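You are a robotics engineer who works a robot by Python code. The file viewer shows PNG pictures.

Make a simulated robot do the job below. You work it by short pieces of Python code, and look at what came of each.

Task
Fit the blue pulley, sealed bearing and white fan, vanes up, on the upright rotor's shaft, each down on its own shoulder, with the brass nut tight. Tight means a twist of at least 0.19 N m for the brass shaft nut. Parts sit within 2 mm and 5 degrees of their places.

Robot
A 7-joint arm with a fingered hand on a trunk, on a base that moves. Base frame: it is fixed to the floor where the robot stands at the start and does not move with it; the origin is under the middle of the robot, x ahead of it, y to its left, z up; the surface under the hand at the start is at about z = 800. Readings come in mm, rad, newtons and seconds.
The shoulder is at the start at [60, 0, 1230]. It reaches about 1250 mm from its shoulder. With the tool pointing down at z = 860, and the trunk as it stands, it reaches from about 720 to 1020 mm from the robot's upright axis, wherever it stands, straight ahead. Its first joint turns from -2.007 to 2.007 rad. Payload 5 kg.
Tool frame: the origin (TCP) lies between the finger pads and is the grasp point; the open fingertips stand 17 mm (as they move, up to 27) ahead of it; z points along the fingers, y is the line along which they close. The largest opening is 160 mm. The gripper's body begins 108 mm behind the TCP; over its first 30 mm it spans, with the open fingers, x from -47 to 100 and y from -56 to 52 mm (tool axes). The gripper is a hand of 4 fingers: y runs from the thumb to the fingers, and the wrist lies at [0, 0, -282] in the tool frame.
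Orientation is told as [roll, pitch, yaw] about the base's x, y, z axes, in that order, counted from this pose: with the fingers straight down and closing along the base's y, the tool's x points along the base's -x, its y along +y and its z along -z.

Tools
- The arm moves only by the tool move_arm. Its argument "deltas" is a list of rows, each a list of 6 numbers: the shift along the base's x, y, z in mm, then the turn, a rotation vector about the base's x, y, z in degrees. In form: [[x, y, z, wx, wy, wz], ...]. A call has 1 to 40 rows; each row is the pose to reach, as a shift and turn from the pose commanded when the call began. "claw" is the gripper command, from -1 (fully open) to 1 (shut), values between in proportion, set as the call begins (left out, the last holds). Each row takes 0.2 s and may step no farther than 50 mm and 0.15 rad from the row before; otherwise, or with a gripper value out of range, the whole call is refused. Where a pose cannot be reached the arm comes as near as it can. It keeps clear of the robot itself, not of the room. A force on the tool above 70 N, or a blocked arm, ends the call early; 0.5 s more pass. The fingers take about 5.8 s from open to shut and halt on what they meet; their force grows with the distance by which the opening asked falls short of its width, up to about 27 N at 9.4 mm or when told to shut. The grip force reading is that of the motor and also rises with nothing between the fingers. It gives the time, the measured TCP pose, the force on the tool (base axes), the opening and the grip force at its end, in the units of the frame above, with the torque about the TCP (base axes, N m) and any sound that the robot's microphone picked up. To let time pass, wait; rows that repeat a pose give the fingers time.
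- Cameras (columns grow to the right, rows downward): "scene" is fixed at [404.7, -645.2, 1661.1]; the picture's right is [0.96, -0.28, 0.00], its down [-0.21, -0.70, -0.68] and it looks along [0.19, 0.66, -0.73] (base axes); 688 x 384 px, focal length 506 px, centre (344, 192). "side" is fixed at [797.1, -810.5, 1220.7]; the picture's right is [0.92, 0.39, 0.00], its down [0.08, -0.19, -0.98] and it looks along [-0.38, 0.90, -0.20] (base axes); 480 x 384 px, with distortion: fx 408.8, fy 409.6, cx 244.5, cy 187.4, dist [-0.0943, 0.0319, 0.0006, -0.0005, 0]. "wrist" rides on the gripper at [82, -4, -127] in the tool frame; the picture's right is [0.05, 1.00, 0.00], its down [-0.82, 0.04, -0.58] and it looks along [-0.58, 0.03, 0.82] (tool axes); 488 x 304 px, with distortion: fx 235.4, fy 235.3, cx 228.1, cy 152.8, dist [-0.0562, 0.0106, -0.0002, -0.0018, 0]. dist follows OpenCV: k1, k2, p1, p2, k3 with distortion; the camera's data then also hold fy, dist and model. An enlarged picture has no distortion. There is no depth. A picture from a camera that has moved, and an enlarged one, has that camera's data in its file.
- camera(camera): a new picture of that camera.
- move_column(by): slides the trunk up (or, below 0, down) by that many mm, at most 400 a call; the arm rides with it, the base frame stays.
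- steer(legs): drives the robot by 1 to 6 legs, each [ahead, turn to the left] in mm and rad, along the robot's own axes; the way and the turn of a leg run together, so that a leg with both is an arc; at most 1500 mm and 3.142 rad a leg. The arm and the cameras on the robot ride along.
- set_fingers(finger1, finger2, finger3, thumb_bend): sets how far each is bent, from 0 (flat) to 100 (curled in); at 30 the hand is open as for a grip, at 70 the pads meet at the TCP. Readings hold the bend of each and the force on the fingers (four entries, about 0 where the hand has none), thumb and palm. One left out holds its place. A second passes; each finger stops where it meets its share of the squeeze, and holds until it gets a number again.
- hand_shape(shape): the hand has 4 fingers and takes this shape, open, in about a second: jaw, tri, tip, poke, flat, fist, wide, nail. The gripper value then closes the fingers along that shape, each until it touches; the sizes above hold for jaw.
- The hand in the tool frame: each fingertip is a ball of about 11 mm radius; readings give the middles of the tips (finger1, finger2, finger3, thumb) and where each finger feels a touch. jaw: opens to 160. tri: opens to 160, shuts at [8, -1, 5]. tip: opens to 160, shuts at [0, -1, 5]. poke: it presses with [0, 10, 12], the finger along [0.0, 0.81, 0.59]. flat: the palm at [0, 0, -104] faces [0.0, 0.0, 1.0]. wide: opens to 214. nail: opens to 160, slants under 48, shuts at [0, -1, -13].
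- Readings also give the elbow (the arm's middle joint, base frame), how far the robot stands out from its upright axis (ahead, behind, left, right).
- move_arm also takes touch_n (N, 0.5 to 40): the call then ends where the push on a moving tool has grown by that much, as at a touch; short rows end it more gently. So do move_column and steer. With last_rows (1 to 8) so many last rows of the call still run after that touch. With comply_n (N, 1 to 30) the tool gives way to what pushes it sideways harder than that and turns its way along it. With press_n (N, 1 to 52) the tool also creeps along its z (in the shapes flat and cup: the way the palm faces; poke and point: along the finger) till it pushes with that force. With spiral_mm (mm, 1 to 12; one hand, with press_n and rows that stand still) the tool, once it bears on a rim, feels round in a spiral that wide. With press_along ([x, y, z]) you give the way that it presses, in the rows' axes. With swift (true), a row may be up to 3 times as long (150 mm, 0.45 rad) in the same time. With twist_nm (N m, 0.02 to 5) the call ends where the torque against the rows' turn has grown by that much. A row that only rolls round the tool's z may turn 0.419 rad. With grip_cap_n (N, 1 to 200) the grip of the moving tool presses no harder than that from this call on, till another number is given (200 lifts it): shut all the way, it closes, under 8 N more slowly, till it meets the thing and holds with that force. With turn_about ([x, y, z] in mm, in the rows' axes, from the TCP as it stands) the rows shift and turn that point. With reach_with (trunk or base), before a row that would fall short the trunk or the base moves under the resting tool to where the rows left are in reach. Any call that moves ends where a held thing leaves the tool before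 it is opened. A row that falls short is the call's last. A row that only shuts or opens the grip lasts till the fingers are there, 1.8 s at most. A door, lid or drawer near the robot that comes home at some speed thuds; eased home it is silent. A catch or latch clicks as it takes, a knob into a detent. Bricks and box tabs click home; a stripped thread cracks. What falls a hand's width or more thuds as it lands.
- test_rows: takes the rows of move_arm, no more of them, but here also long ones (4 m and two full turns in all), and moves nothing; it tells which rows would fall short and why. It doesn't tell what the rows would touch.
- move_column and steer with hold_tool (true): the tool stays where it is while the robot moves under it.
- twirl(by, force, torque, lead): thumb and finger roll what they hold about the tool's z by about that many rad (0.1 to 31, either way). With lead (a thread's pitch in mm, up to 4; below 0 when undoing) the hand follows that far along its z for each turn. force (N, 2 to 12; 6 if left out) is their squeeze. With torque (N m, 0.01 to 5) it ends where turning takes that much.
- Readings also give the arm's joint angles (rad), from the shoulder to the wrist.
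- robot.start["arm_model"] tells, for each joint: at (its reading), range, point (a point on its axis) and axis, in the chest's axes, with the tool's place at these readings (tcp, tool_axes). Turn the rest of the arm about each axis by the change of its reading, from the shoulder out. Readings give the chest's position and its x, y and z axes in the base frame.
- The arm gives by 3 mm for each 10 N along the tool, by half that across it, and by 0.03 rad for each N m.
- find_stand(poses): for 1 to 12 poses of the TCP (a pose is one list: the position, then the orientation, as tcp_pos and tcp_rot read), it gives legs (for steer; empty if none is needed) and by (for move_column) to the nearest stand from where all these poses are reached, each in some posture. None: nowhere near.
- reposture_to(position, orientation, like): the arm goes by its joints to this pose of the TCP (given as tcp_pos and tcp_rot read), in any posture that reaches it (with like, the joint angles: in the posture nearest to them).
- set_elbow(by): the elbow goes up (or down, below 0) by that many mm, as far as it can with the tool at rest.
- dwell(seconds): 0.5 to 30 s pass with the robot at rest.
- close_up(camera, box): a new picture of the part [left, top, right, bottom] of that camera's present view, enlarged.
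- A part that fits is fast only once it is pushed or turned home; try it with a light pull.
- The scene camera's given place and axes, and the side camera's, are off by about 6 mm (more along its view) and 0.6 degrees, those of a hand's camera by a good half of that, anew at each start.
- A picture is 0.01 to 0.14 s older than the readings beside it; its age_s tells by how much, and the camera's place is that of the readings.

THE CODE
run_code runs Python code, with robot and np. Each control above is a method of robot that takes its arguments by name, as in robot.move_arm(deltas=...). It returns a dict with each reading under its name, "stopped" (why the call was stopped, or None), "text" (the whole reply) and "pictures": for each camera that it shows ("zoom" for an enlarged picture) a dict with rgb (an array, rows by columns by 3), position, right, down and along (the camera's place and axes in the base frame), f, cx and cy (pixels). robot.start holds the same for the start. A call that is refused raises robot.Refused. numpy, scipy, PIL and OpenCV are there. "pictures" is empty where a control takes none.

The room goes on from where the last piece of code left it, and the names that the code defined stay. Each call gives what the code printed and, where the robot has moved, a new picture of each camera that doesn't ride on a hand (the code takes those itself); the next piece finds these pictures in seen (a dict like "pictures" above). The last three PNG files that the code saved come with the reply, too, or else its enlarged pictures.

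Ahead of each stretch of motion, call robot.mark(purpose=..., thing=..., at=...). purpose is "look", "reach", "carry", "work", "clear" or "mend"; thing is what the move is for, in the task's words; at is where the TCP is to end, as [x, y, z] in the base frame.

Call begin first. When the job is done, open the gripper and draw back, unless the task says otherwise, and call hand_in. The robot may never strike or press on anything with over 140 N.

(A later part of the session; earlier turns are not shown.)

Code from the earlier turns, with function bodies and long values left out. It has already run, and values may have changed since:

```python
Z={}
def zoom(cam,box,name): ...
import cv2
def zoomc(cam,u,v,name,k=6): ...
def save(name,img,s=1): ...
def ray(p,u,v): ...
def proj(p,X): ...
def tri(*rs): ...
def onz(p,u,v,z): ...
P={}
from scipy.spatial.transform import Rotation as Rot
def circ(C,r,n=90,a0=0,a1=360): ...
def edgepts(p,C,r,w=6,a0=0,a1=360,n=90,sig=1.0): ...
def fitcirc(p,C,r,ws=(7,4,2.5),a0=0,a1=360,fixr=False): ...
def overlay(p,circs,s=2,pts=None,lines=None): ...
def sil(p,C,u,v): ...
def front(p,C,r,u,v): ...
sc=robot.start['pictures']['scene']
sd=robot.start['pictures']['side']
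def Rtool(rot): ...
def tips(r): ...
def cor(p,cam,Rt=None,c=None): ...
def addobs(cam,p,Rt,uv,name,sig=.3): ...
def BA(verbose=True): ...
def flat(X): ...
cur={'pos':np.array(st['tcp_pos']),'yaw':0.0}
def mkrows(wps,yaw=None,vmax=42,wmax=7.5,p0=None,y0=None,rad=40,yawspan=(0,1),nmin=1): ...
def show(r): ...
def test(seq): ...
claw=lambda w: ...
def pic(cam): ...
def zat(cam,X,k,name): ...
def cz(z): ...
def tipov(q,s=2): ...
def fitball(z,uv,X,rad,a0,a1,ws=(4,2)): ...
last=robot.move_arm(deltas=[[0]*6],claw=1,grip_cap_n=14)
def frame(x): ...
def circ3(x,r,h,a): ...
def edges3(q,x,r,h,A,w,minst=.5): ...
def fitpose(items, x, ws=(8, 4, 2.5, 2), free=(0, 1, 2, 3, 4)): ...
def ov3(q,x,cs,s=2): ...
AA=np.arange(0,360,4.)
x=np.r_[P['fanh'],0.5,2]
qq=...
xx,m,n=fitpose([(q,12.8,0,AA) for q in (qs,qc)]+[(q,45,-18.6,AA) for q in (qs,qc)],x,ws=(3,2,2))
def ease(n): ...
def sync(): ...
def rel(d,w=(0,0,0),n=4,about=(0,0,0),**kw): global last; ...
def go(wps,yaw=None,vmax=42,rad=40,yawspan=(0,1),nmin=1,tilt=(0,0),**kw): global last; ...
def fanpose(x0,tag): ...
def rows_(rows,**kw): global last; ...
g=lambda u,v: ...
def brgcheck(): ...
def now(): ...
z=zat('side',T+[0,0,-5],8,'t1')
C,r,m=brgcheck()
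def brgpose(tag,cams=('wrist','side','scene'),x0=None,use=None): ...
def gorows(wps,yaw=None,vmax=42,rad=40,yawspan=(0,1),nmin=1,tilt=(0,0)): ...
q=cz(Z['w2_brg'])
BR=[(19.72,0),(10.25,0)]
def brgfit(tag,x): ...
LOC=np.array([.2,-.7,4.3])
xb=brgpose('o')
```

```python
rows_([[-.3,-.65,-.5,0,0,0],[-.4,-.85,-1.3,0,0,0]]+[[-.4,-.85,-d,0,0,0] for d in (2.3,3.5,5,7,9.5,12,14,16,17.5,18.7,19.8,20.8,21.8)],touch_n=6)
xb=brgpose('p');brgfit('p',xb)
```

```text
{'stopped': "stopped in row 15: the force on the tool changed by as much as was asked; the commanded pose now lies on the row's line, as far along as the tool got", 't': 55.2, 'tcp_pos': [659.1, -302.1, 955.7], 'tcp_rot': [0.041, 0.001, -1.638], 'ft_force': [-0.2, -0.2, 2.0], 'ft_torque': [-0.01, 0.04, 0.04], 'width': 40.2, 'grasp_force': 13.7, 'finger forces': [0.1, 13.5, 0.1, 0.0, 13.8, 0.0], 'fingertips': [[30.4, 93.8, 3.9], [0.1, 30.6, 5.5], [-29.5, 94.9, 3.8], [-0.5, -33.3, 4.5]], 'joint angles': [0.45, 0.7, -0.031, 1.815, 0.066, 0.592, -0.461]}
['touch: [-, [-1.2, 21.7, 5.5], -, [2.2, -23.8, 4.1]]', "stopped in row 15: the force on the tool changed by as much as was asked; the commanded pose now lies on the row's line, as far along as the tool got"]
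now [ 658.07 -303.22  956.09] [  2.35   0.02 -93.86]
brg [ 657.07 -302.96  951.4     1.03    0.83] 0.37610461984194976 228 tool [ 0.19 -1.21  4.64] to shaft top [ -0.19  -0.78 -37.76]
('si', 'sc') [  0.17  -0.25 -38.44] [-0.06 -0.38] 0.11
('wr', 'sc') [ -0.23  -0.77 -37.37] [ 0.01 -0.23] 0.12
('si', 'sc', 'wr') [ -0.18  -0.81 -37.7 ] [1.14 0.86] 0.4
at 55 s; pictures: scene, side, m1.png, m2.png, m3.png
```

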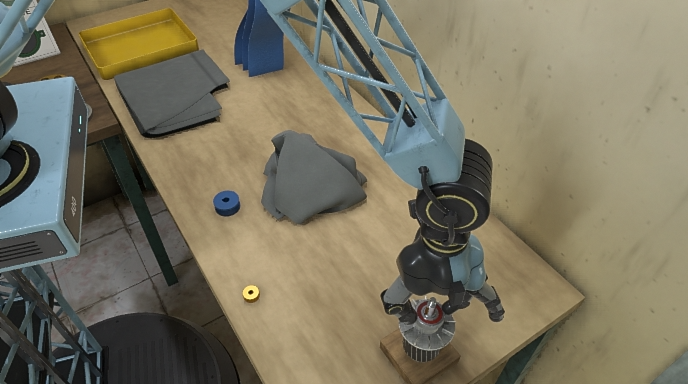

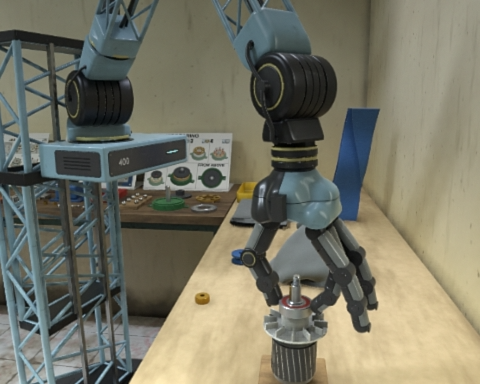

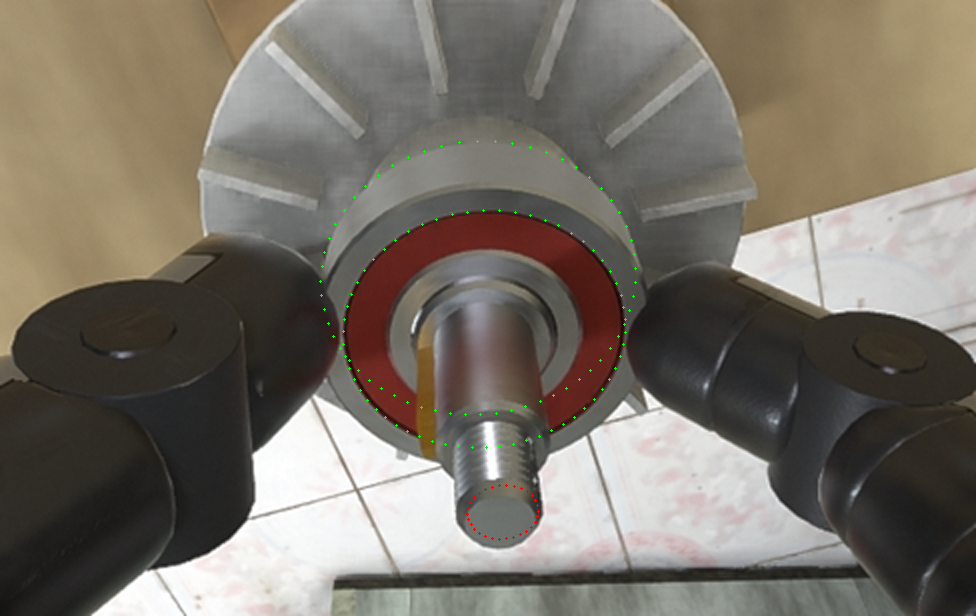

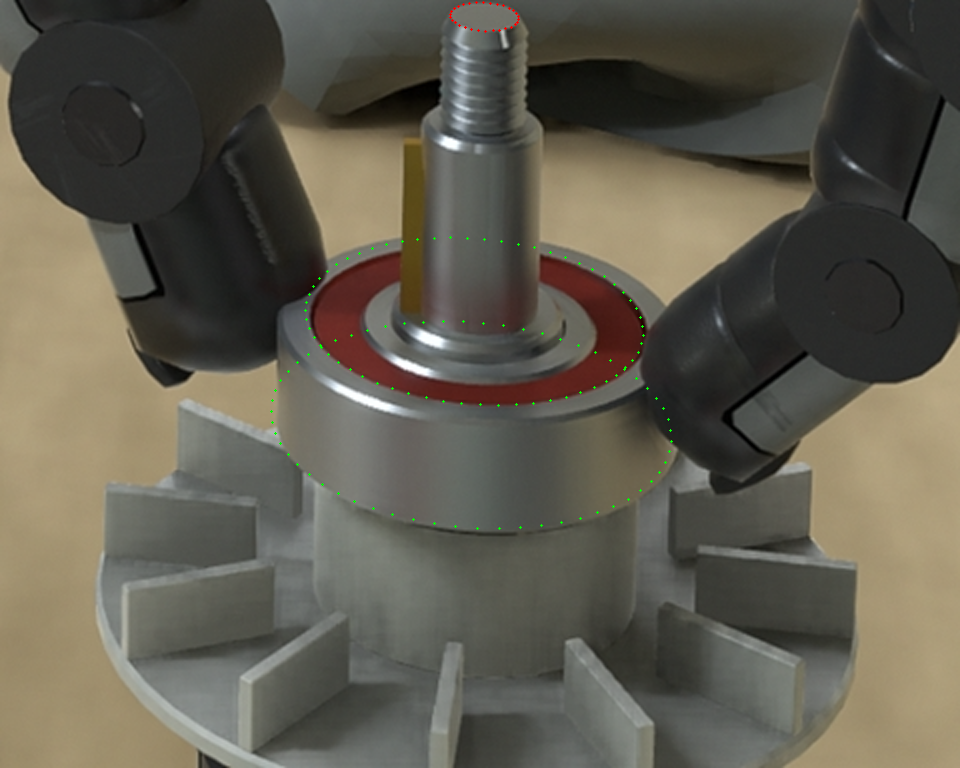

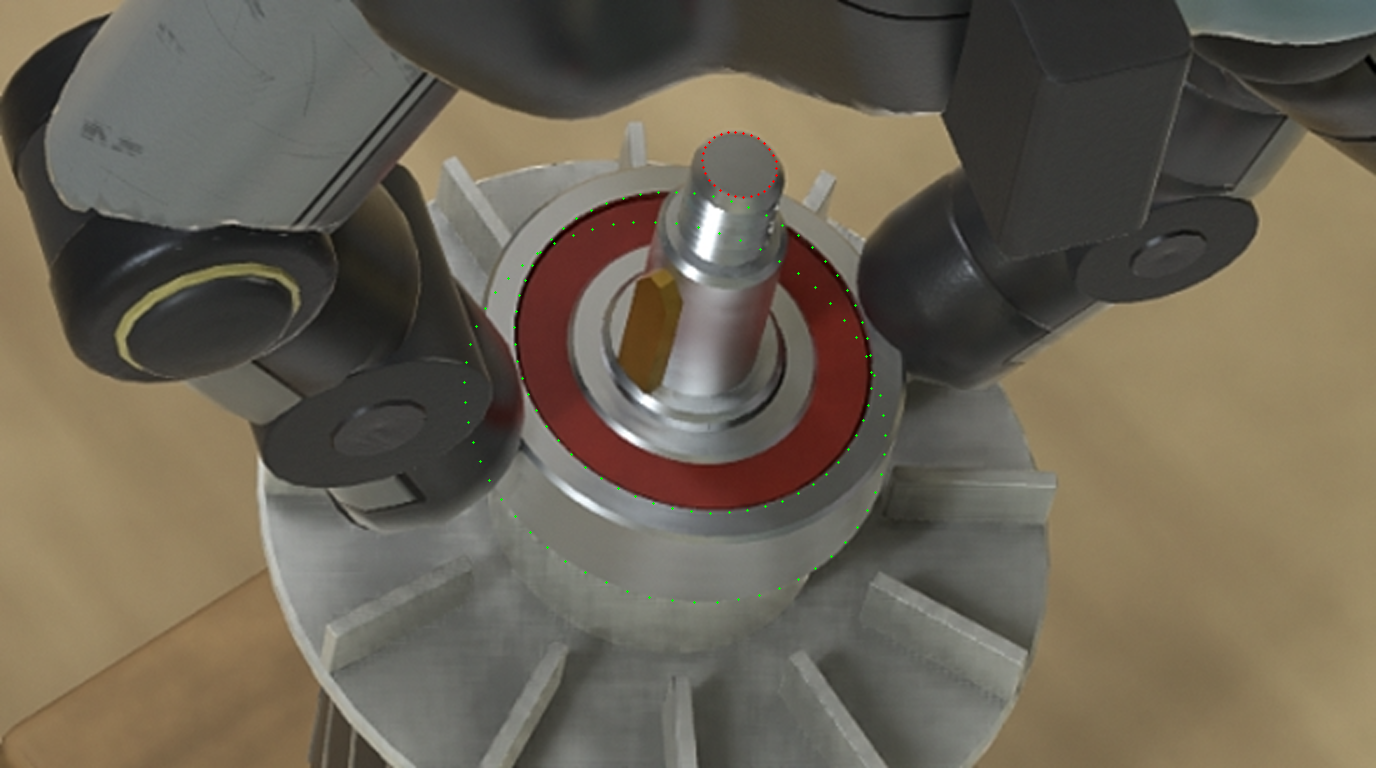

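```python
def topview(q,C,half,res=.04):
    n=int(2*half/res);g=(np.arange(n)+.5)*res-half
    X,Y=np.meshgrid(g,-g);W=np.c_[X.ravel()+C[0],Y.ravel()+C[1],np.full(n*n,C[2])]
    uv=proj(q,W)-.5
    return cv2.remap(np.asarray(q['rgb']).astype('uint8'),uv[:,0].reshape(n,n).astype('f4'),uv[:,1].reshape(n,n).astype('f4'),cv2.INTER_CUBIC)
q=cz(zat('scene',P['pul'],14,'c_key'))
tv=topview(q,P['pul'],14);tv=np.clip(tv.astype(float)*1.8,0,255)
q2=cz(zat('side',P['pul'],14,'s_key'));tv2=np.clip(topview(q2,P['pul'],14).astype(float)*1.8,0,255)
save('m1',np.hstack([tv,tv2]))
qk=cz(zat('scene',P['sh']+[-6,0,-22],16,'c_k'));qs=cz(zat('side',P['sh']+[-6,0,-22],12,'s_k'))
save('m2',qk['rgb'],2);save('m3',qs['rgb'],2)
```

```text
at 55 s; pictures: m1.png, m2.png, m3.png
```

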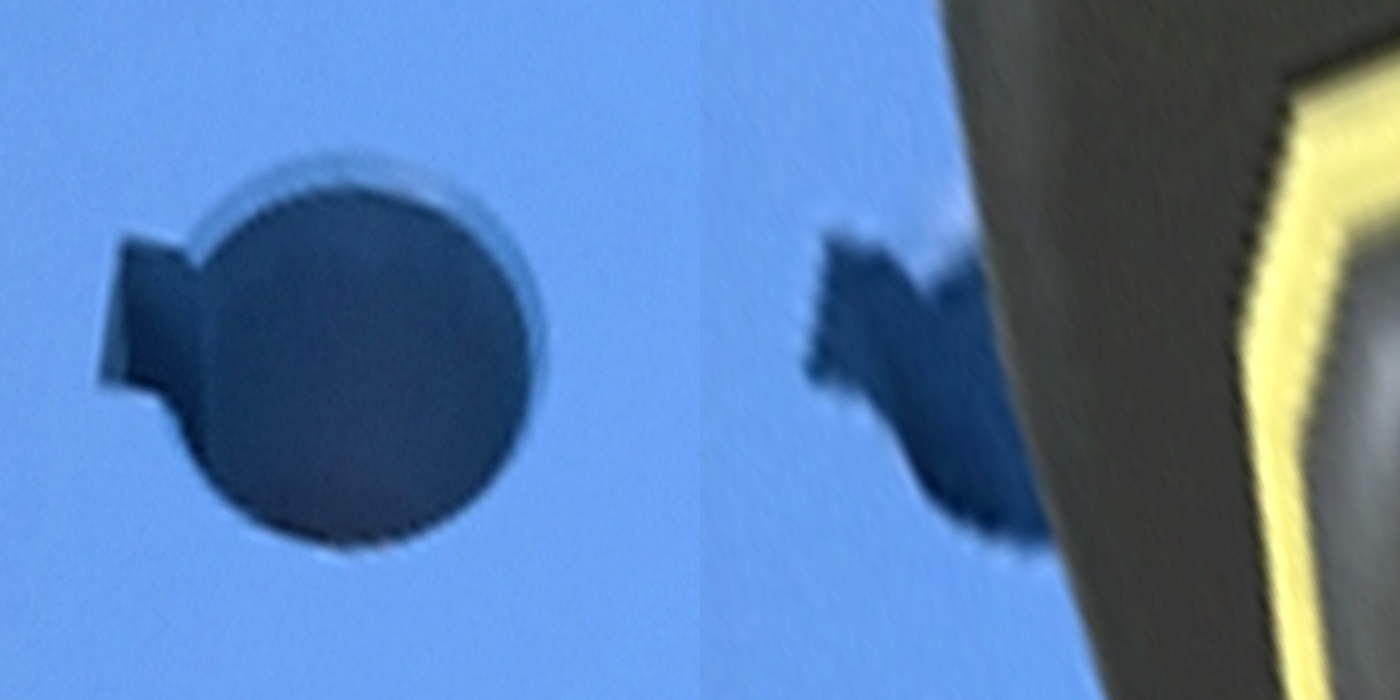

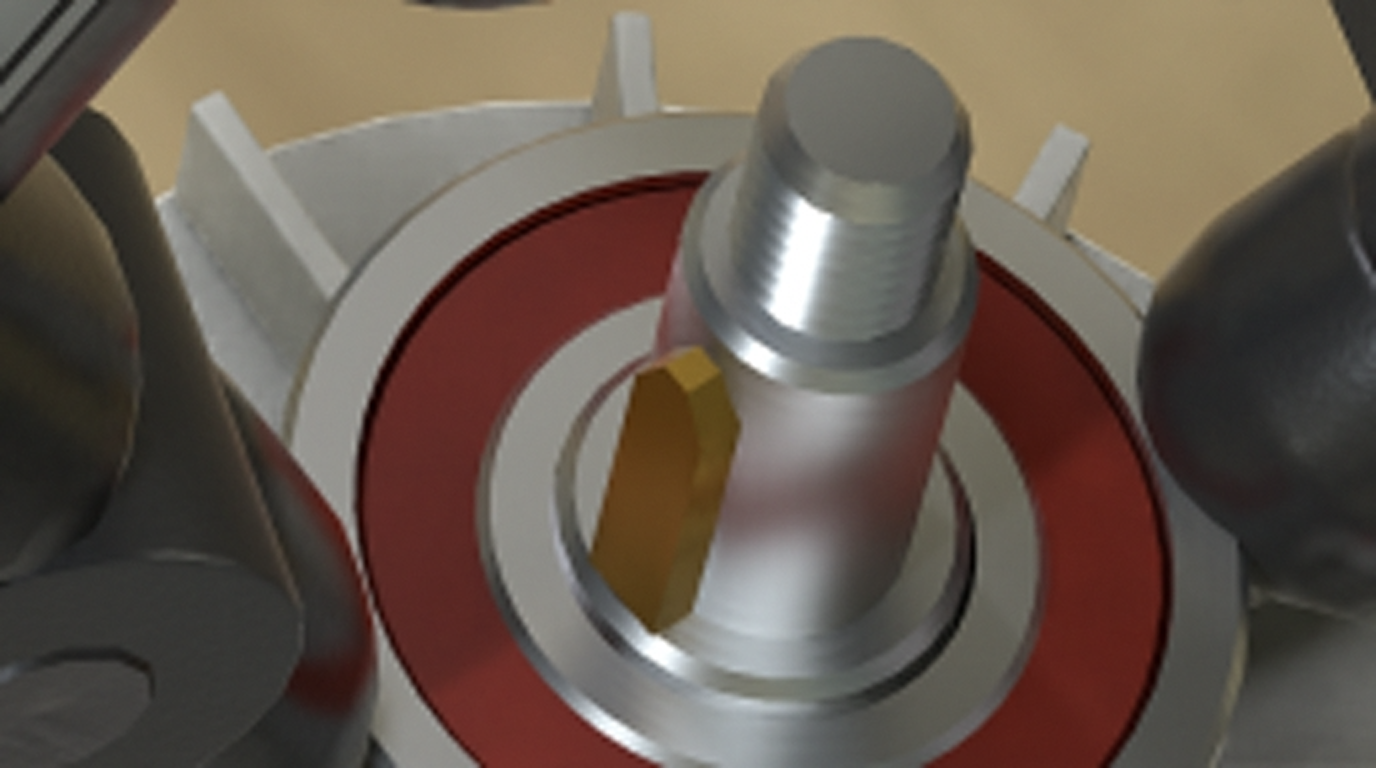

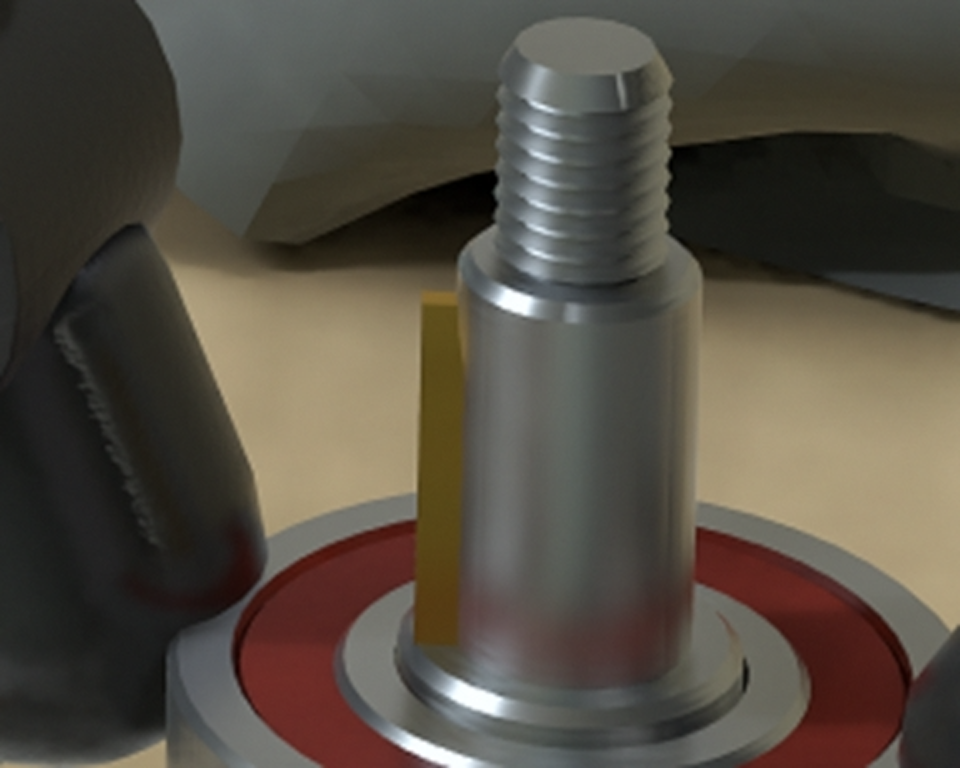

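```python
S=P['sh']
A_,B_=[onz(qk,u/2,v/2,S[2]-36)-S for u,v in((592,560),(653,632))];M=(A_+B_)/2
print(A_,B_,np.linalg.norm(A_-B_),np.hypot(*M[:2]),np.degrees(np.arctan2(M[1],M[0]))%360)
X,e=tri(ray(qk,676.5/2,377.5/2),ray(qs,423/2,298/2));M=X-S;print(M,e,np.hypot(*M[:2]),np.degrees(np.arctan2(M[1],M[0]))%360)
print('pitch',[float(front(qs,S,5,590/2,v/2)) for v in (112,138,163,189,214,239,264)])
q=cor(sc,'scene');print('cloth',[onz(q,u/2,v/2,803)[:2] for u,v in [(524,405),(555,440),(600,448),(530,345),(545,300)]])
print('cloth top',tri(ray(q,290,131),ray(cor(sd,'side'),309,219)))
print('chest',tri(ray(q,147/2,154/2),ray(cor(sd,'side'),186,135)),tri(ray(q,125/2,440/2),ray(cor(sd,'side'),100,150)))
sync()
for yaw in(-120,-100,-75,-25):
    print(yaw);print(robot.test_rows(deltas=gorows([[657,-302,1050],[410,80,990],[384.7,140.7,885]],yaw,rad=45,yawspan=(.15,.9))[0])['text'])
    test([[657,-302,1050,-94],[410,80,990,yaw],[384.7,140.7,885,yaw],[384.7,140.7,820,yaw]])
```

```text
[ -9.36  -0.5  -36.  ] [ -8.07  -4.92 -36.  ] 4.601144131411361 9.123658944155485 197.25752777074968
[ -8.66  -2.44 -16.05] [np.float64(0.06544144450949312), np.float64(0.06544144450963808)] 8.997000632892393 195.7558885202657
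pitch [-1.78, -3.37, -4.9, -6.49, -8.02, -9.56, -11.1]
cloth [array([459.94, 130.79]), array([482.68,  71.03]), array([526.87,  46.28]), array([484.48, 222.68]), array([517.25, 295.14])]
cloth top (array([549.13, 214.88, 918.64]), [np.float64(3.1829736837054226), np.float64(3.1829736837054208)])
chest (array([ 173.87,  226.15, 1125.68]), [np.float64(0.8691151541070429), np.float64(0.8691151541072405)]) (array([ 173.63, -122.34, 1122.92]), [np.float64(6.6703619439462605), np.float64(6.670361943946159)])
-120
would fall short: row 15, 16 (row 15: joint 4 at its end (1 is at the shoulder); short by 11.0 mm and 0.017 rad; another posture of the arm reaches the last pose; with reach_with the robot looks for a place from which the rows are in reach)
fingertips at the last pose, as now bent (base frame): [[481.0, 120.0, 880.0], [410.0, 127.0, 878.0], [451.0, 68.0, 880.0], [356.0, 158.0, 880.0]]
would fall short: row 2, 3 (row 2: joint 4 at its end (1 is at the shoulder); short by 12.0 mm and 0.017 rad; another posture of the arm reaches the last pose; with reach_with the robot looks for a place from which the rows are in reach)
fingertips at the last pose, as now bent (base frame): [[481.0, 120.0, 818.0], [411.0, 127.0, 814.0], [452.0, 68.0, 819.0], [356.0, 158.0, 813.0]]
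-100
would fall short: row 15, 16 (row 15: joint 4 at its end (1 is at the shoulder); short by 11.0 mm and 0.0 rad; another posture of the arm reaches the last pose; with reach_with the robot looks for a place from which the rows are in reach)
fingertips at the last pose, as now bent (base frame): [[482.0, 155.0, 880.0], [414.0, 136.0, 878.0], [473.0, 95.0, 880.0], [352.0, 148.0, 880.0]]
would fall short: row 2, 3, 4 (row 2: joint 4 at its end (1 is at the shoulder); short by 18.0 mm and 0.0 rad; another posture of the arm reaches the last pose; with reach_with the robot looks for a place from which the rows are in reach)
fingertips at the last pose, as now bent (base frame): [[482.0, 155.0, 818.0], [414.0, 136.0, 814.0], [473.0, 95.0, 819.0], [352.0, 148.0, 813.0]]
-75
would fall short: row 15, 16 (row 15: joint 4 at its end (1 is at the shoulder); short by 20.0 mm and 0.017 rad; another posture of the arm reaches the last pose; with reach_with the robot looks for a place from which the rows are in reach)
fingertips at the last pose, as now bent (base frame): [[468.0, 195.0, 880.0], [413.0, 149.0, 878.0], [484.0, 137.0, 880.0], [352.0, 133.0, 880.0]]
would fall short: row 2, 3, 4 (row 2: joint 4 at its end (1 is at the shoulder); short by 21.0 mm and 0.017 rad; another posture of the arm reaches the last pose; with reach_with the robot looks for a place from which the rows are in reach)
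fingertips at the last pose, as now bent (base frame): [[468.0, 195.0, 818.0], [414.0, 149.0, 814.0], [484.0, 137.0, 819.0], [353.0, 133.0, 813.0]]
-25
would fall short: row 15, 16 (row 15: joint 4 at its end (1 is at the shoulder); short by 21.0 mm and 0.052 rad; another posture of the arm reaches the last pose; with reach_with the robot looks for a place from which the rows are in reach)
fingertips at the last pose, as now bent (base frame): [[397.0, 240.0, 880.0], [397.0, 169.0, 878.0], [452.0, 215.0, 880.0], [370.0, 112.0, 880.0]]
would fall short: row 2, 3, 4 (row 2: joint 4 at its end (1 is at the shoulder); short by 11.0 mm and 0.035 rad; another posture of the arm reaches the last pose; with reach_with the robot looks for a place from which the rows are in reach)
fingertips at the last pose, as now bent (base frame): [[397.0, 240.0, 818.0], [397.0, 169.0, 814.0], [452.0, 215.0, 819.0], [370.0, 112.0, 813.0]]
at 55 s; pictures: scene, side
```

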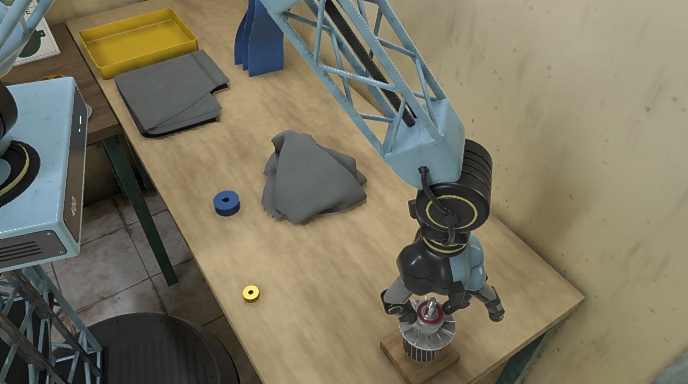

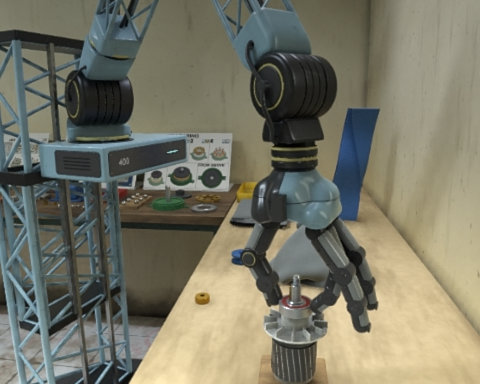

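```python
H=130
test([[520,-80,985-H,-125],[384.7,140.7,880-H,-152],[384.7,140.7,820-H,-152],[384.7,140.7,890-H,-152],[600,-210,1050-H,-130],[657,-302,1030-H,-125],[657,-302,970-H,-125],[657,-302,1040-H,-125],[520,-200,980-H,-110],[396,-100,875-H,-100],[396,-100,819-H,-100],[396,-100,880-H,-100],[657,-302,1030-H,-100]])
```

```text
every row is in reach
fingertips at the last pose, as now bent (base frame): [[755.0, -288.0, 898.0], [686.0, -306.0, 894.0], [745.0, -347.0, 899.0], [624.0, -295.0, 893.0]]
at 55 s; pictures: scene, side
```

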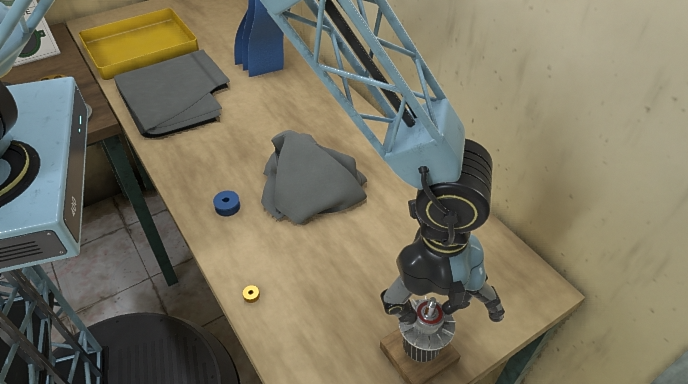

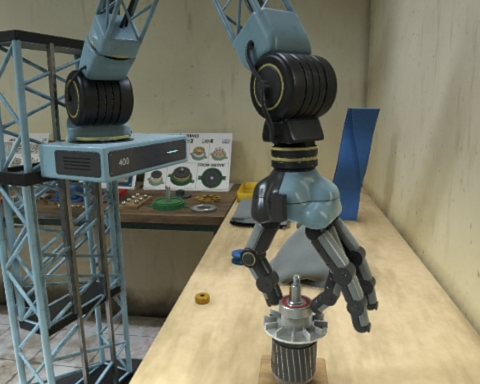

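```python
robot.mark(purpose='work',thing='sealed bearing',at=[658.5,-302.5,955])
rows_([[0]*6]*3,press_n=9)
robot.mark(purpose='clear',thing='sealed bearing',at=[658.5,-302.5,1090])
rows_([[0,0,1,0,0,0],[0,0,2,0,0,0]],claw=claw(72))
assert last['width']>52
last=robot.move_column(by=135);show(last);sync()
x=np.r_[S+[0,0,-38.3],0,0]
qq=[cz(zat(c,x[:3],7,'t'+c)) for c in('side','scene')]
xx,m,n=fitpose([(q,r,h,AA) for q in qq for r,h in BR],x,ws=(4,2,1.5));print('bearing',xx[:3]-S,xx[3:],m)
assert abs(xx[2]-x[2])<1
robot.mark(purpose='reach',thing='blue pulley',at=[385,140,820.5])
go([[385,140,878]],yaw=-152,tilt=(1.3,0),yawspan=(0,.85))
now()
z=zat('wrist',P['pul'],2.6,'w3_pul');q=cz(z)
C,r,m,e=fitcirc(q,P['pul'],28,ws=(6,3,2));print(C,r,m,P['pul'])
save('m1',overlay(q,[(C,r)],2))
save('w',pic('wrist')['rgb'],2)
```

```text
{'stopped': None, 't': 55.9, 'tcp_pos': [659.1, -302.2, 955.2], 'tcp_rot': [0.041, 0.001, -1.638], 'ft_force': [0.8, 1.0, 6.5], 'ft_torque': [0.0, 0.09, 0.0], 'width': 40.1, 'grasp_force': 14.0, 'finger forces': [0.0, 14.1, 0.1, 0.0, 14.5, 0.0], 'fingertips': [[30.4, 93.8, 3.9], [0.1, 30.6, 5.5], [-29.5, 94.9, 3.8], [-0.5, -33.3, 4.5]], 'joint angles': [0.45, 0.702, -0.031, 1.813, 0.066, 0.592, -0.461]}
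['mean force: [-0.07, 0.25, 4.76]', 'touch: [-, [-1.3, 21.9, 7.1], -, [1.3, -23.9, 3.5]]']
{'stopped': None, 't': 56.8, 'tcp_pos': [657.8, -302.0, 954.5], 'tcp_rot': [0.041, 0.001, -1.638], 'ft_force': [0.0, -0.3, 0.1], 'ft_torque': [-0.01, -0.02, -0.01], 'width': 45.4, 'grasp_force': 0.1, 'finger forces': [0.0, 0.3, 0.0, 0.1, 0.3, 0.0], 'fingertips': [[30.4, 93.8, 3.9], [-0.6, 32.2, 5.7], [-29.5, 94.9, 3.8], [-0.3, -35.4, 4.7]], 'joint angles': [0.452, 0.7, -0.031, 1.817, 0.066, 0.588, -0.461]}
['touch: [-, [-1.3, 23.4, 6.1], -, [1.2, -23.2, 5.1]]']
Traceback (most recent call last):
  File "code40", line 6, in <module>
    assert last['width']>52
           ^^^^^^^^^^^^^^^^
AssertionError
at 57 s; pictures: scene, side
```

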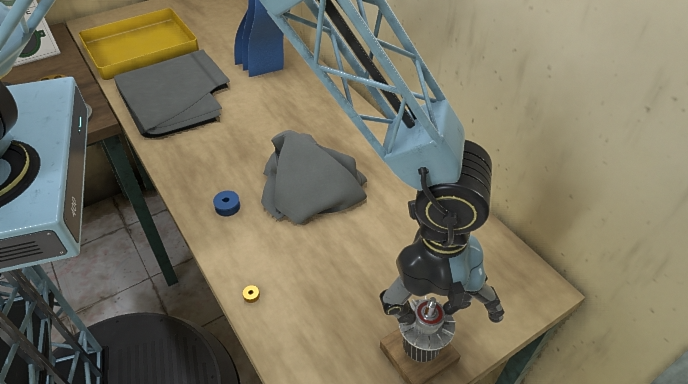

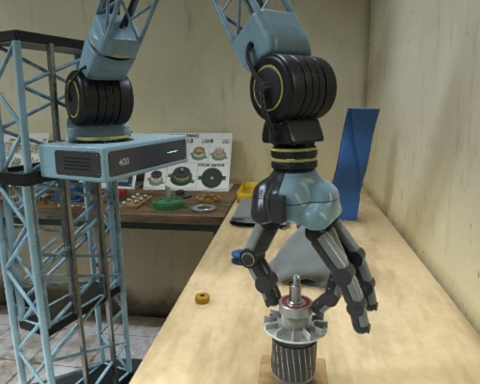

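```python
now();z=zat('wrist',S+[0,0,-40],1.6,'t');save('m1',z['rgb'],2)
```

```text
now [ 659.17 -304.08  953.68] [  2.44   0.04 -93.72]
at 57 s; pictures: m1.png
```

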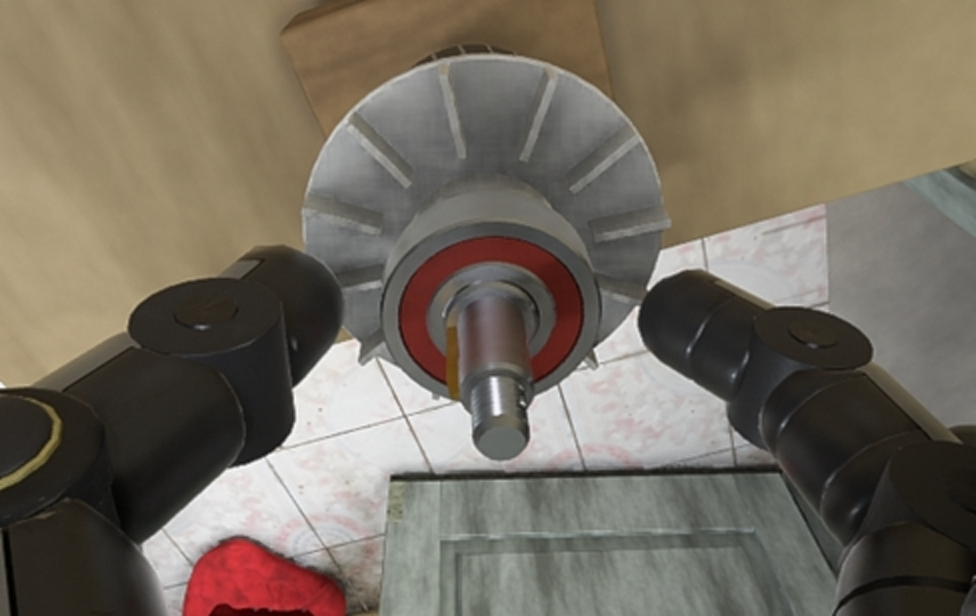

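```python
robot.mark(purpose='clear',thing='sealed bearing',at=[658.5,-303,1089])
last=robot.move_column(by=135);show(last);sync()
x=np.r_[S+[0,0,-38.3],0,0]
qq=[cz(zat(c,x[:3],7,'t'+c)) for c in('side','scene')]
xx,m,n=fitpose([(q,r,h,AA) for q in qq for r,h in BR],x,ws=(4,2,1.5));print('bearing',xx[:3]-S,xx[3:],m)
assert abs(xx[2]-x[2])<1 and last['tcp_pos'][2]>1070
robot.mark(purpose='reach',thing='blue pulley',at=[385,140,820.5])
go([[385,140,878]],yaw=-152,tilt=(1.3,0),yawspan=(0,.85),claw=claw(72))
now()
z=zat('wrist',P['pul'],2.6,'w3_pul');q=cz(z)
C,r,m,e=fitcirc(q,P['pul'],28,ws=(6,3,2));print(C,r,m,P['pul'])
save('m1',overlay(q,[(C,r)],2))
save('w',pic('wrist')['rgb'],2)
```

```text
{'stopped': None, 't': 59.4, 'tcp_pos': [658.4, -301.1, 1089.3], 'tcp_rot': [0.042, 0.0, -1.639], 'ft_force': [-0.3, 0.0, 0.3], 'ft_torque': [-0.03, 0.02, 0.02], 'width': 71.5, 'grasp_force': 0.0, 'finger forces': [0.0, 0.0, 0.1, 0.1, 0.0, 0.0], 'fingertips': [[30.6, 124.4, -15.5], [0.8, 45.7, 6.4], [-29.8, 123.2, -14.7], [0.1, -48.4, 3.8]], 'joint angles': [0.447, 0.7, -0.038, 1.815, 0.075, 0.59, -0.468]}
bearing [  0.2   -0.31 -38.47] [-0.03 -0.  ] 0.10271942904346548
{'stopped': None, 't': 63.0, 'tcp_pos': [384.9, 138.0, 876.7], 'tcp_rot': [0.029, -0.004, -2.654], 'ft_force': [-0.5, -0.2, 0.8], 'ft_torque': [0.0, 0.01, -0.01], 'width': 71.6, 'grasp_force': 0.0, 'finger forces': [0.1, 0.1, 0.0, 0.0, 0.0, 0.1], 'fingertips': [[29.4, 124.3, -14.7], [0.8, 45.7, 6.4], [-29.8, 123.2, -14.7], [0.1, -48.4, 3.8]], 'joint angles': [-0.119, 1.0, 0.291, 2.45, 0.775, -0.394, 0.628]}
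now [382.54 136.11 877.83] [   1.63   -0.29 -152.11]
[383.73 139.97 825.08] 27.968920134037702 0.011002518329599198 [384.73 140.64 825.08]
at 63 s; pictures: scene, side, m1.png, w.png
```

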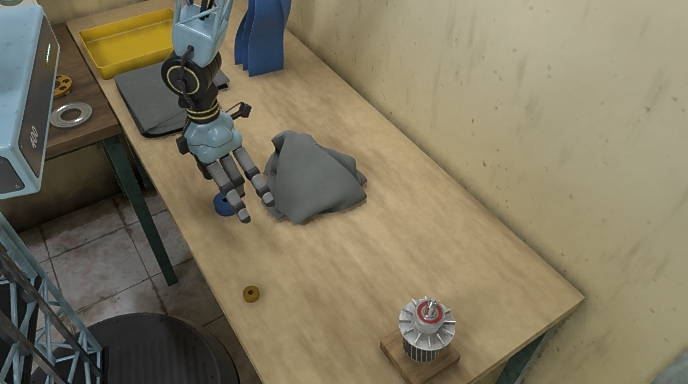

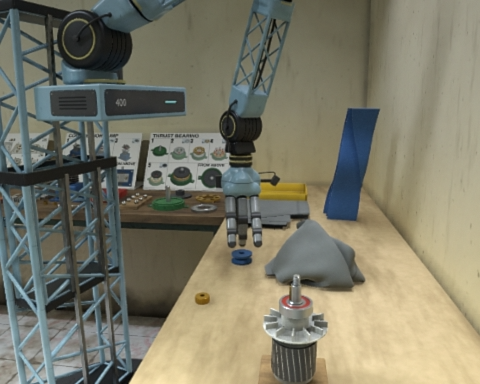

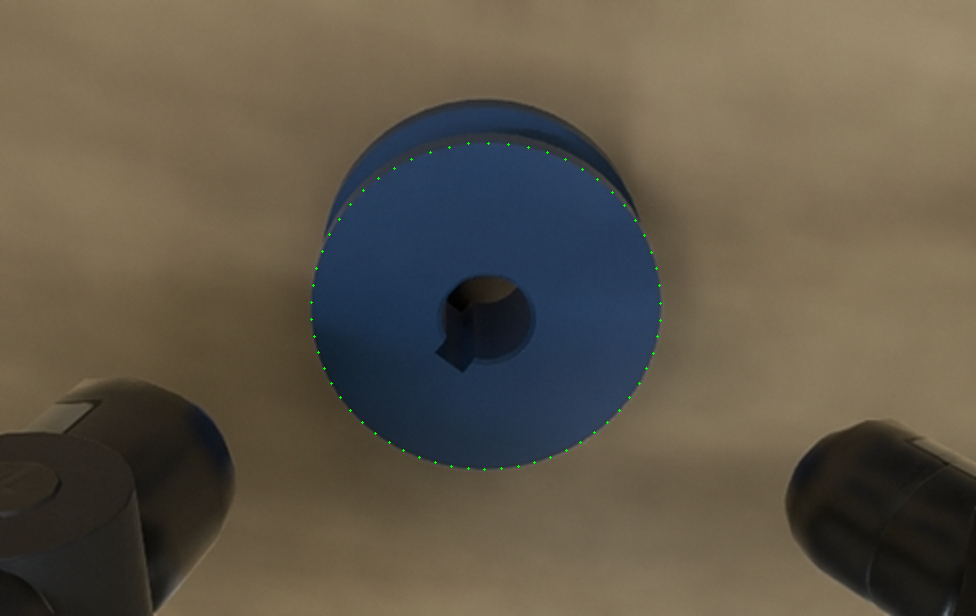

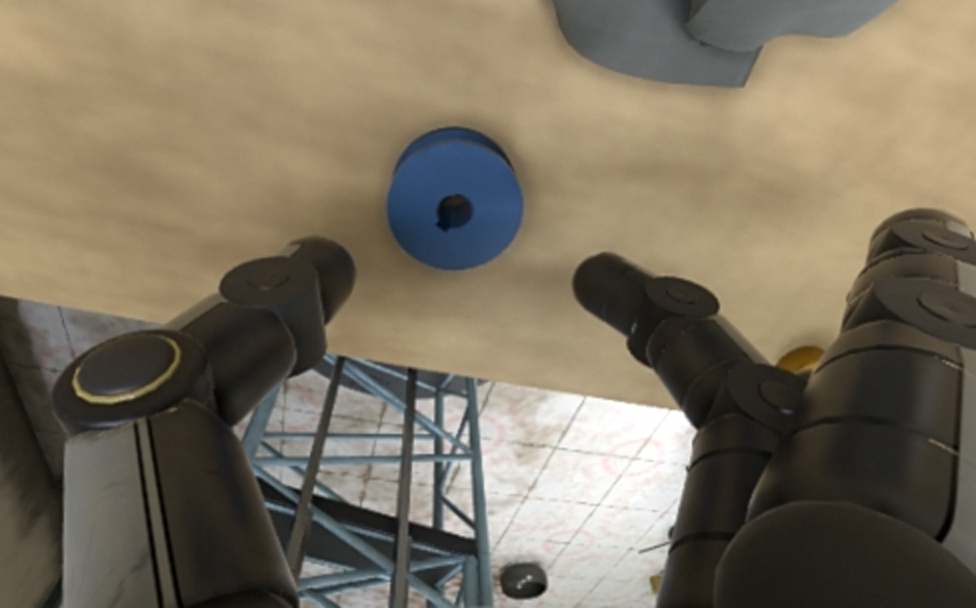

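```python
def pulcheck(C0):
    now();z=zat('wrist',C0,1.7,'t2');q=cz(z);C,r,m,e=fitcirc(q,C0,28,ws=(6,3,2));save('m2',overlay(q,[(C,r)],2,pts=tips(last)))
    loc=Rtool(last['tcp_rot']).T@(C-last['tcp_pos']);print('pul',C,r,m,'tool',loc);return C,r,m,loc
rel([1.3,2.9,-36],n=5)
C,r,m,loc=pulcheck(C)
assert np.linalg.norm(C-P['pul'])<4 and m<.08
e=np.r_[C[:2]+[.33,-.62],819.8]-last['tcp_pos'];print(e)
rows_([list(e*u)+[0,0,0] for u in(.22,.44,.66,.82,.93,1)],touch_n=2.5)
C,r,m,loc=pulcheck(C)
```

```text
{'stopped': None, 't': 64.5, 'tcp_pos': [385.9, 142.1, 841.3], 'tcp_rot': [0.026, -0.004, -2.655], 'ft_force': [0.0, 0.1, -0.9], 'ft_torque': [0.0, 0.05, 0.01], 'width': 71.6, 'grasp_force': 0.1, 'finger forces': [0.0, 0.1, 0.0, 0.0, 0.0, 0.0], 'fingertips': [[29.4, 124.3, -14.7], [0.8, 45.7, 6.4], [-29.8, 123.2, -14.7], [0.1, -48.4, 3.8]], 'joint angles': [-0.108, 1.094, 0.297, 2.398, 0.738, -0.44, 0.642]}
now [386.   140.48 840.61] [   1.55   -0.22 -151.97]
pul [386.18 140.77 825.08] 27.72516634701316 0.012907094402688557 tool [ 0.35 -0.59 15.52]
[  0.51  -0.33 -20.81]
{'stopped': None, 't': 65.9, 'tcp_pos': [386.4, 142.6, 820.3], 'tcp_rot': [0.026, -0.004, -2.655], 'ft_force': [0.5, 0.7, -0.1], 'ft_torque': [-0.03, 0.01, -0.01], 'width': 71.6, 'grasp_force': 0.1, 'finger forces': [0.0, 0.0, 0.0, 0.1, 0.0, 0.1], 'fingertips': [[29.4, 124.3, -14.7], [0.8, 45.7, 6.4], [-29.8, 123.2, -14.7], [0.1, -48.4, 3.8]], 'joint angles': [-0.099, 1.145, 0.297, 2.37, 0.716, -0.463, 0.648]}
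[]
now [385.89 140.28 820.4 ] [   1.52   -0.21 -152.09]
pul [385.45 140.8  825.08] 27.71382622659075 0.004677618926713478 tool [-0.16 -0.54 -4.69]
at 66 s; pictures: scene, side, m2.png
```

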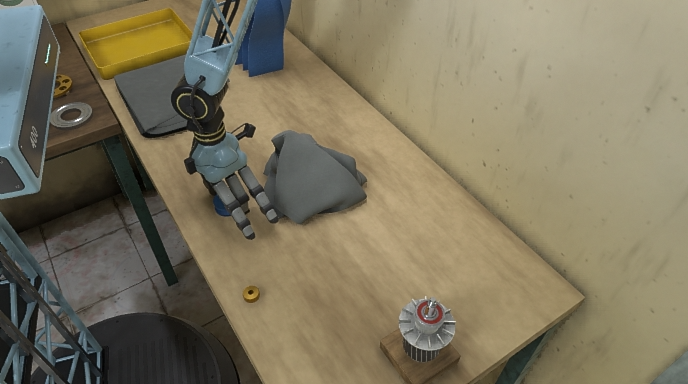

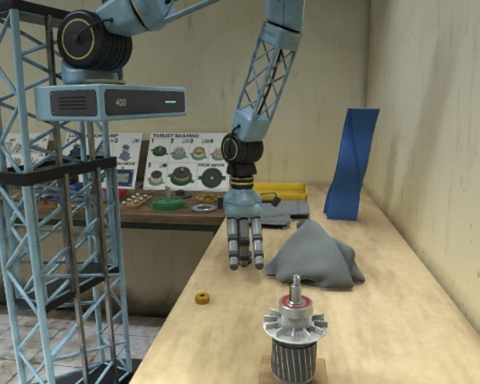

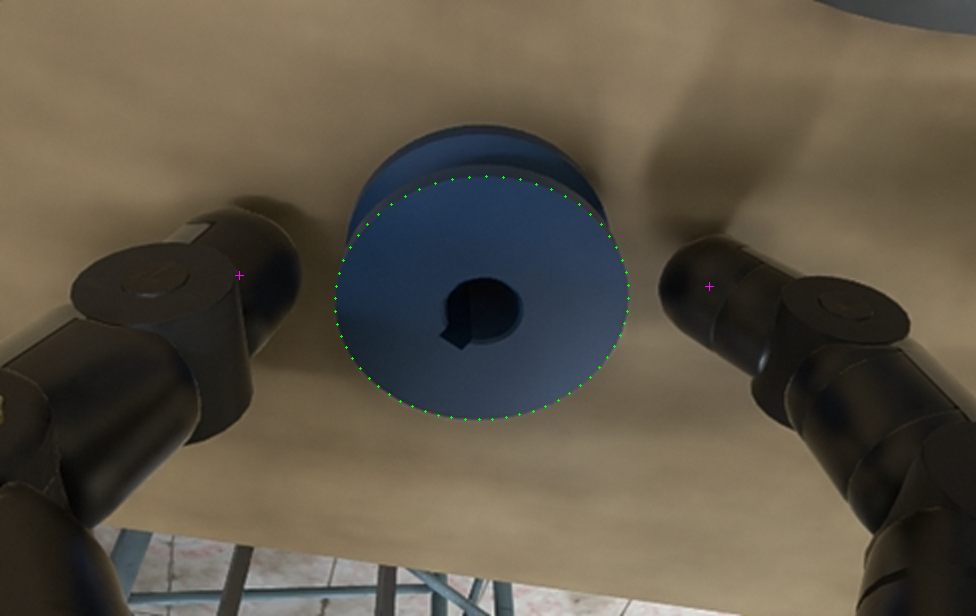

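```python
rows_([[-.6,-.3,-.8,0,0,0]]*6,claw=1,grip_cap_n=14)
PL=[(28,0)]
def pulpose(tag,cams=('wrist','side','scene'),use=None,tilt=(0,0)):
    now();x0=np.r_[np.array(last['tcp_pos'])+Rtool(last['tcp_rot'])@LOC,tilt]
    Q={c:cz(zat(c,x0[:3]+[0,0,-12],{'wrist':2.2,'side':6,'scene':7}[c],tag+c[:2])) for c in cams}
    qq=[Q[c] for c in (use or cams)]
    x,m,n=fitpose([(q,28,0,AA) for q in qq],x0,ws=(8,5,3),free=(0,1,2))
    x,m,n=fitpose([(q,28,0,AA) for q in qq],x,ws=(6,3,2))
    print('pul',x,m,n,'tool',Rtool(last['tcp_rot']).T@(x[:3]-last['tcp_pos']),'to shaft top',x[:3]-P['sh'])
    for i,q in enumerate(Q.values()):
        img=ov3(q,x,[(28,0),(28,-24)])
        for a in proj(q,circ(P['sh'],3.96,30))*2-.5: cv2.circle(img,(int(round(a[0])),int(round(a[1]))),1,(255,0,0),-1)
        save('m%d'%(i+1),img)
    return x
LOC=np.array([0,-1,-4.4])
xp=pulpose('q',cams=('wrist',))
```

```text
{'stopped': None, 't': 67.6, 'tcp_pos': [384.1, 141.1, 818.2], 'tcp_rot': [0.024, -0.004, -2.655], 'ft_force': [0.0, 1.1, -0.5], 'ft_torque': [0.09, 0.07, -0.02], 'width': 47.9, 'grasp_force': 13.8, 'finger forces': [0.1, 12.3, 0.1, 0.0, 12.4, 0.1], 'fingertips': [[29.8, 115.3, -7.5], [0.1, 33.1, 5.8], [-29.9, 116.1, -6.6], [-0.1, -35.8, 3.7]], 'joint angles': [-0.096, 1.15, 0.298, 2.372, 0.709, -0.468, 0.649]}
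['mean force: [-0.25, 0.48, 0.35]', 'touch: [-, [1.5, 29.0, 2.6], -, [-0.6, -28.9, 0.5]]']
now [384.69 142.43 818.79] [   1.43   -0.15 -152.01]
pul [385.35 142.85 825.23  -1.03  -0.21] 0.032316709713952674 86 tool [ 0.76  0.09 -6.44] to shaft top [-271.91  445.03 -163.92]
at 68 s; pictures: scene, side, m1.png
```

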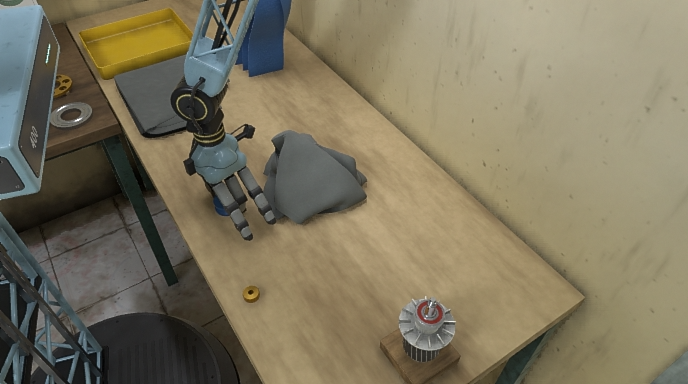

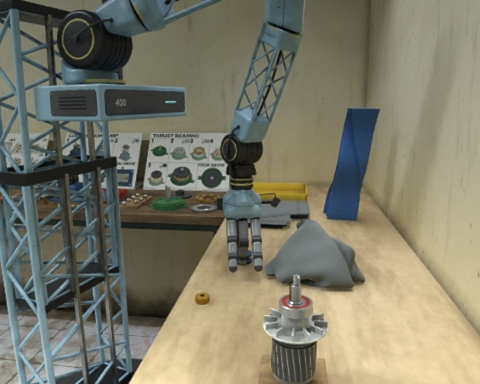

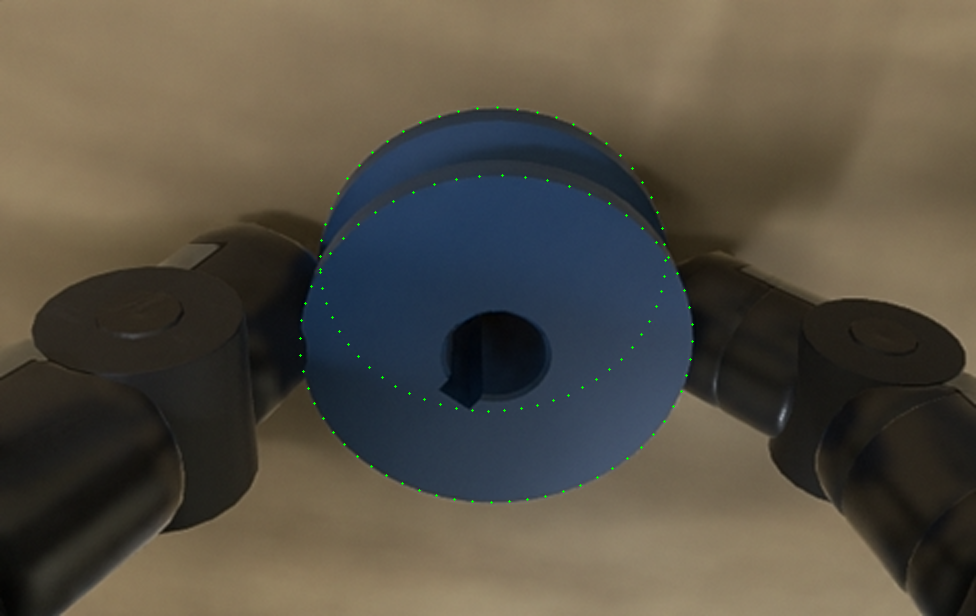

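```python
LOC=np.array([.6,0,-6.4])
robot.mark(purpose='carry',thing='blue pulley',at=[657,-302.5,971])
sync()
path=[[388,132,890],[580,-175,1052],[656.8,-302.3,1020]]
t=robot.test_rows(deltas=gorows(path,-125.4,36,55,(.1,.95),1,(1.0,0))[0])['text'];print(t)
assert t.startswith('every')
go(path,yaw=-125.4,vmax=36,rad=55,yawspan=(.1,.95),tilt=(1.0,0))
xp=pulpose('r')
```

```text
every row is in reach
fingertips at the last pose, as now bent (base frame): [[769.0, -346.0, 1030.0], [685.0, -323.0, 1016.0], [734.0, -395.0, 1030.0], [628.0, -283.0, 1017.0]]
{'stopped': None, 't': 72.0, 'tcp_pos': [657.9, -304.4, 1020.9], 'tcp_rot': [0.018, 0.002, -2.194], 'ft_force': [-0.5, -0.5, -3.4], 'ft_torque': [-0.02, -0.01, -0.01], 'width': 46.5, 'grasp_force': 14.3, 'finger forces': [0.0, 14.8, 0.0, 0.1, 12.0, 0.0], 'fingertips': [[30.2, 94.3, 3.6], [0.1, 33.1, 5.8], [-30.4, 97.1, 3.7], [-0.3, -35.1, 3.7]], 'joint angles': [0.325, 0.822, -0.192, 1.791, 0.272, 0.536, -0.066]}
now [ 657.13 -304.09 1021.39] [   1.06    0.17 -125.74]
pul [ 658.69 -303.52 1028.34   -0.44    1.18] 0.200725878789386 213 tool [ 1.39  1.06 -6.93] to shaft top [ 1.43 -1.34 39.18]
at 72 s; pictures: scene, side, m1.png, m2.png, m3.png
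```

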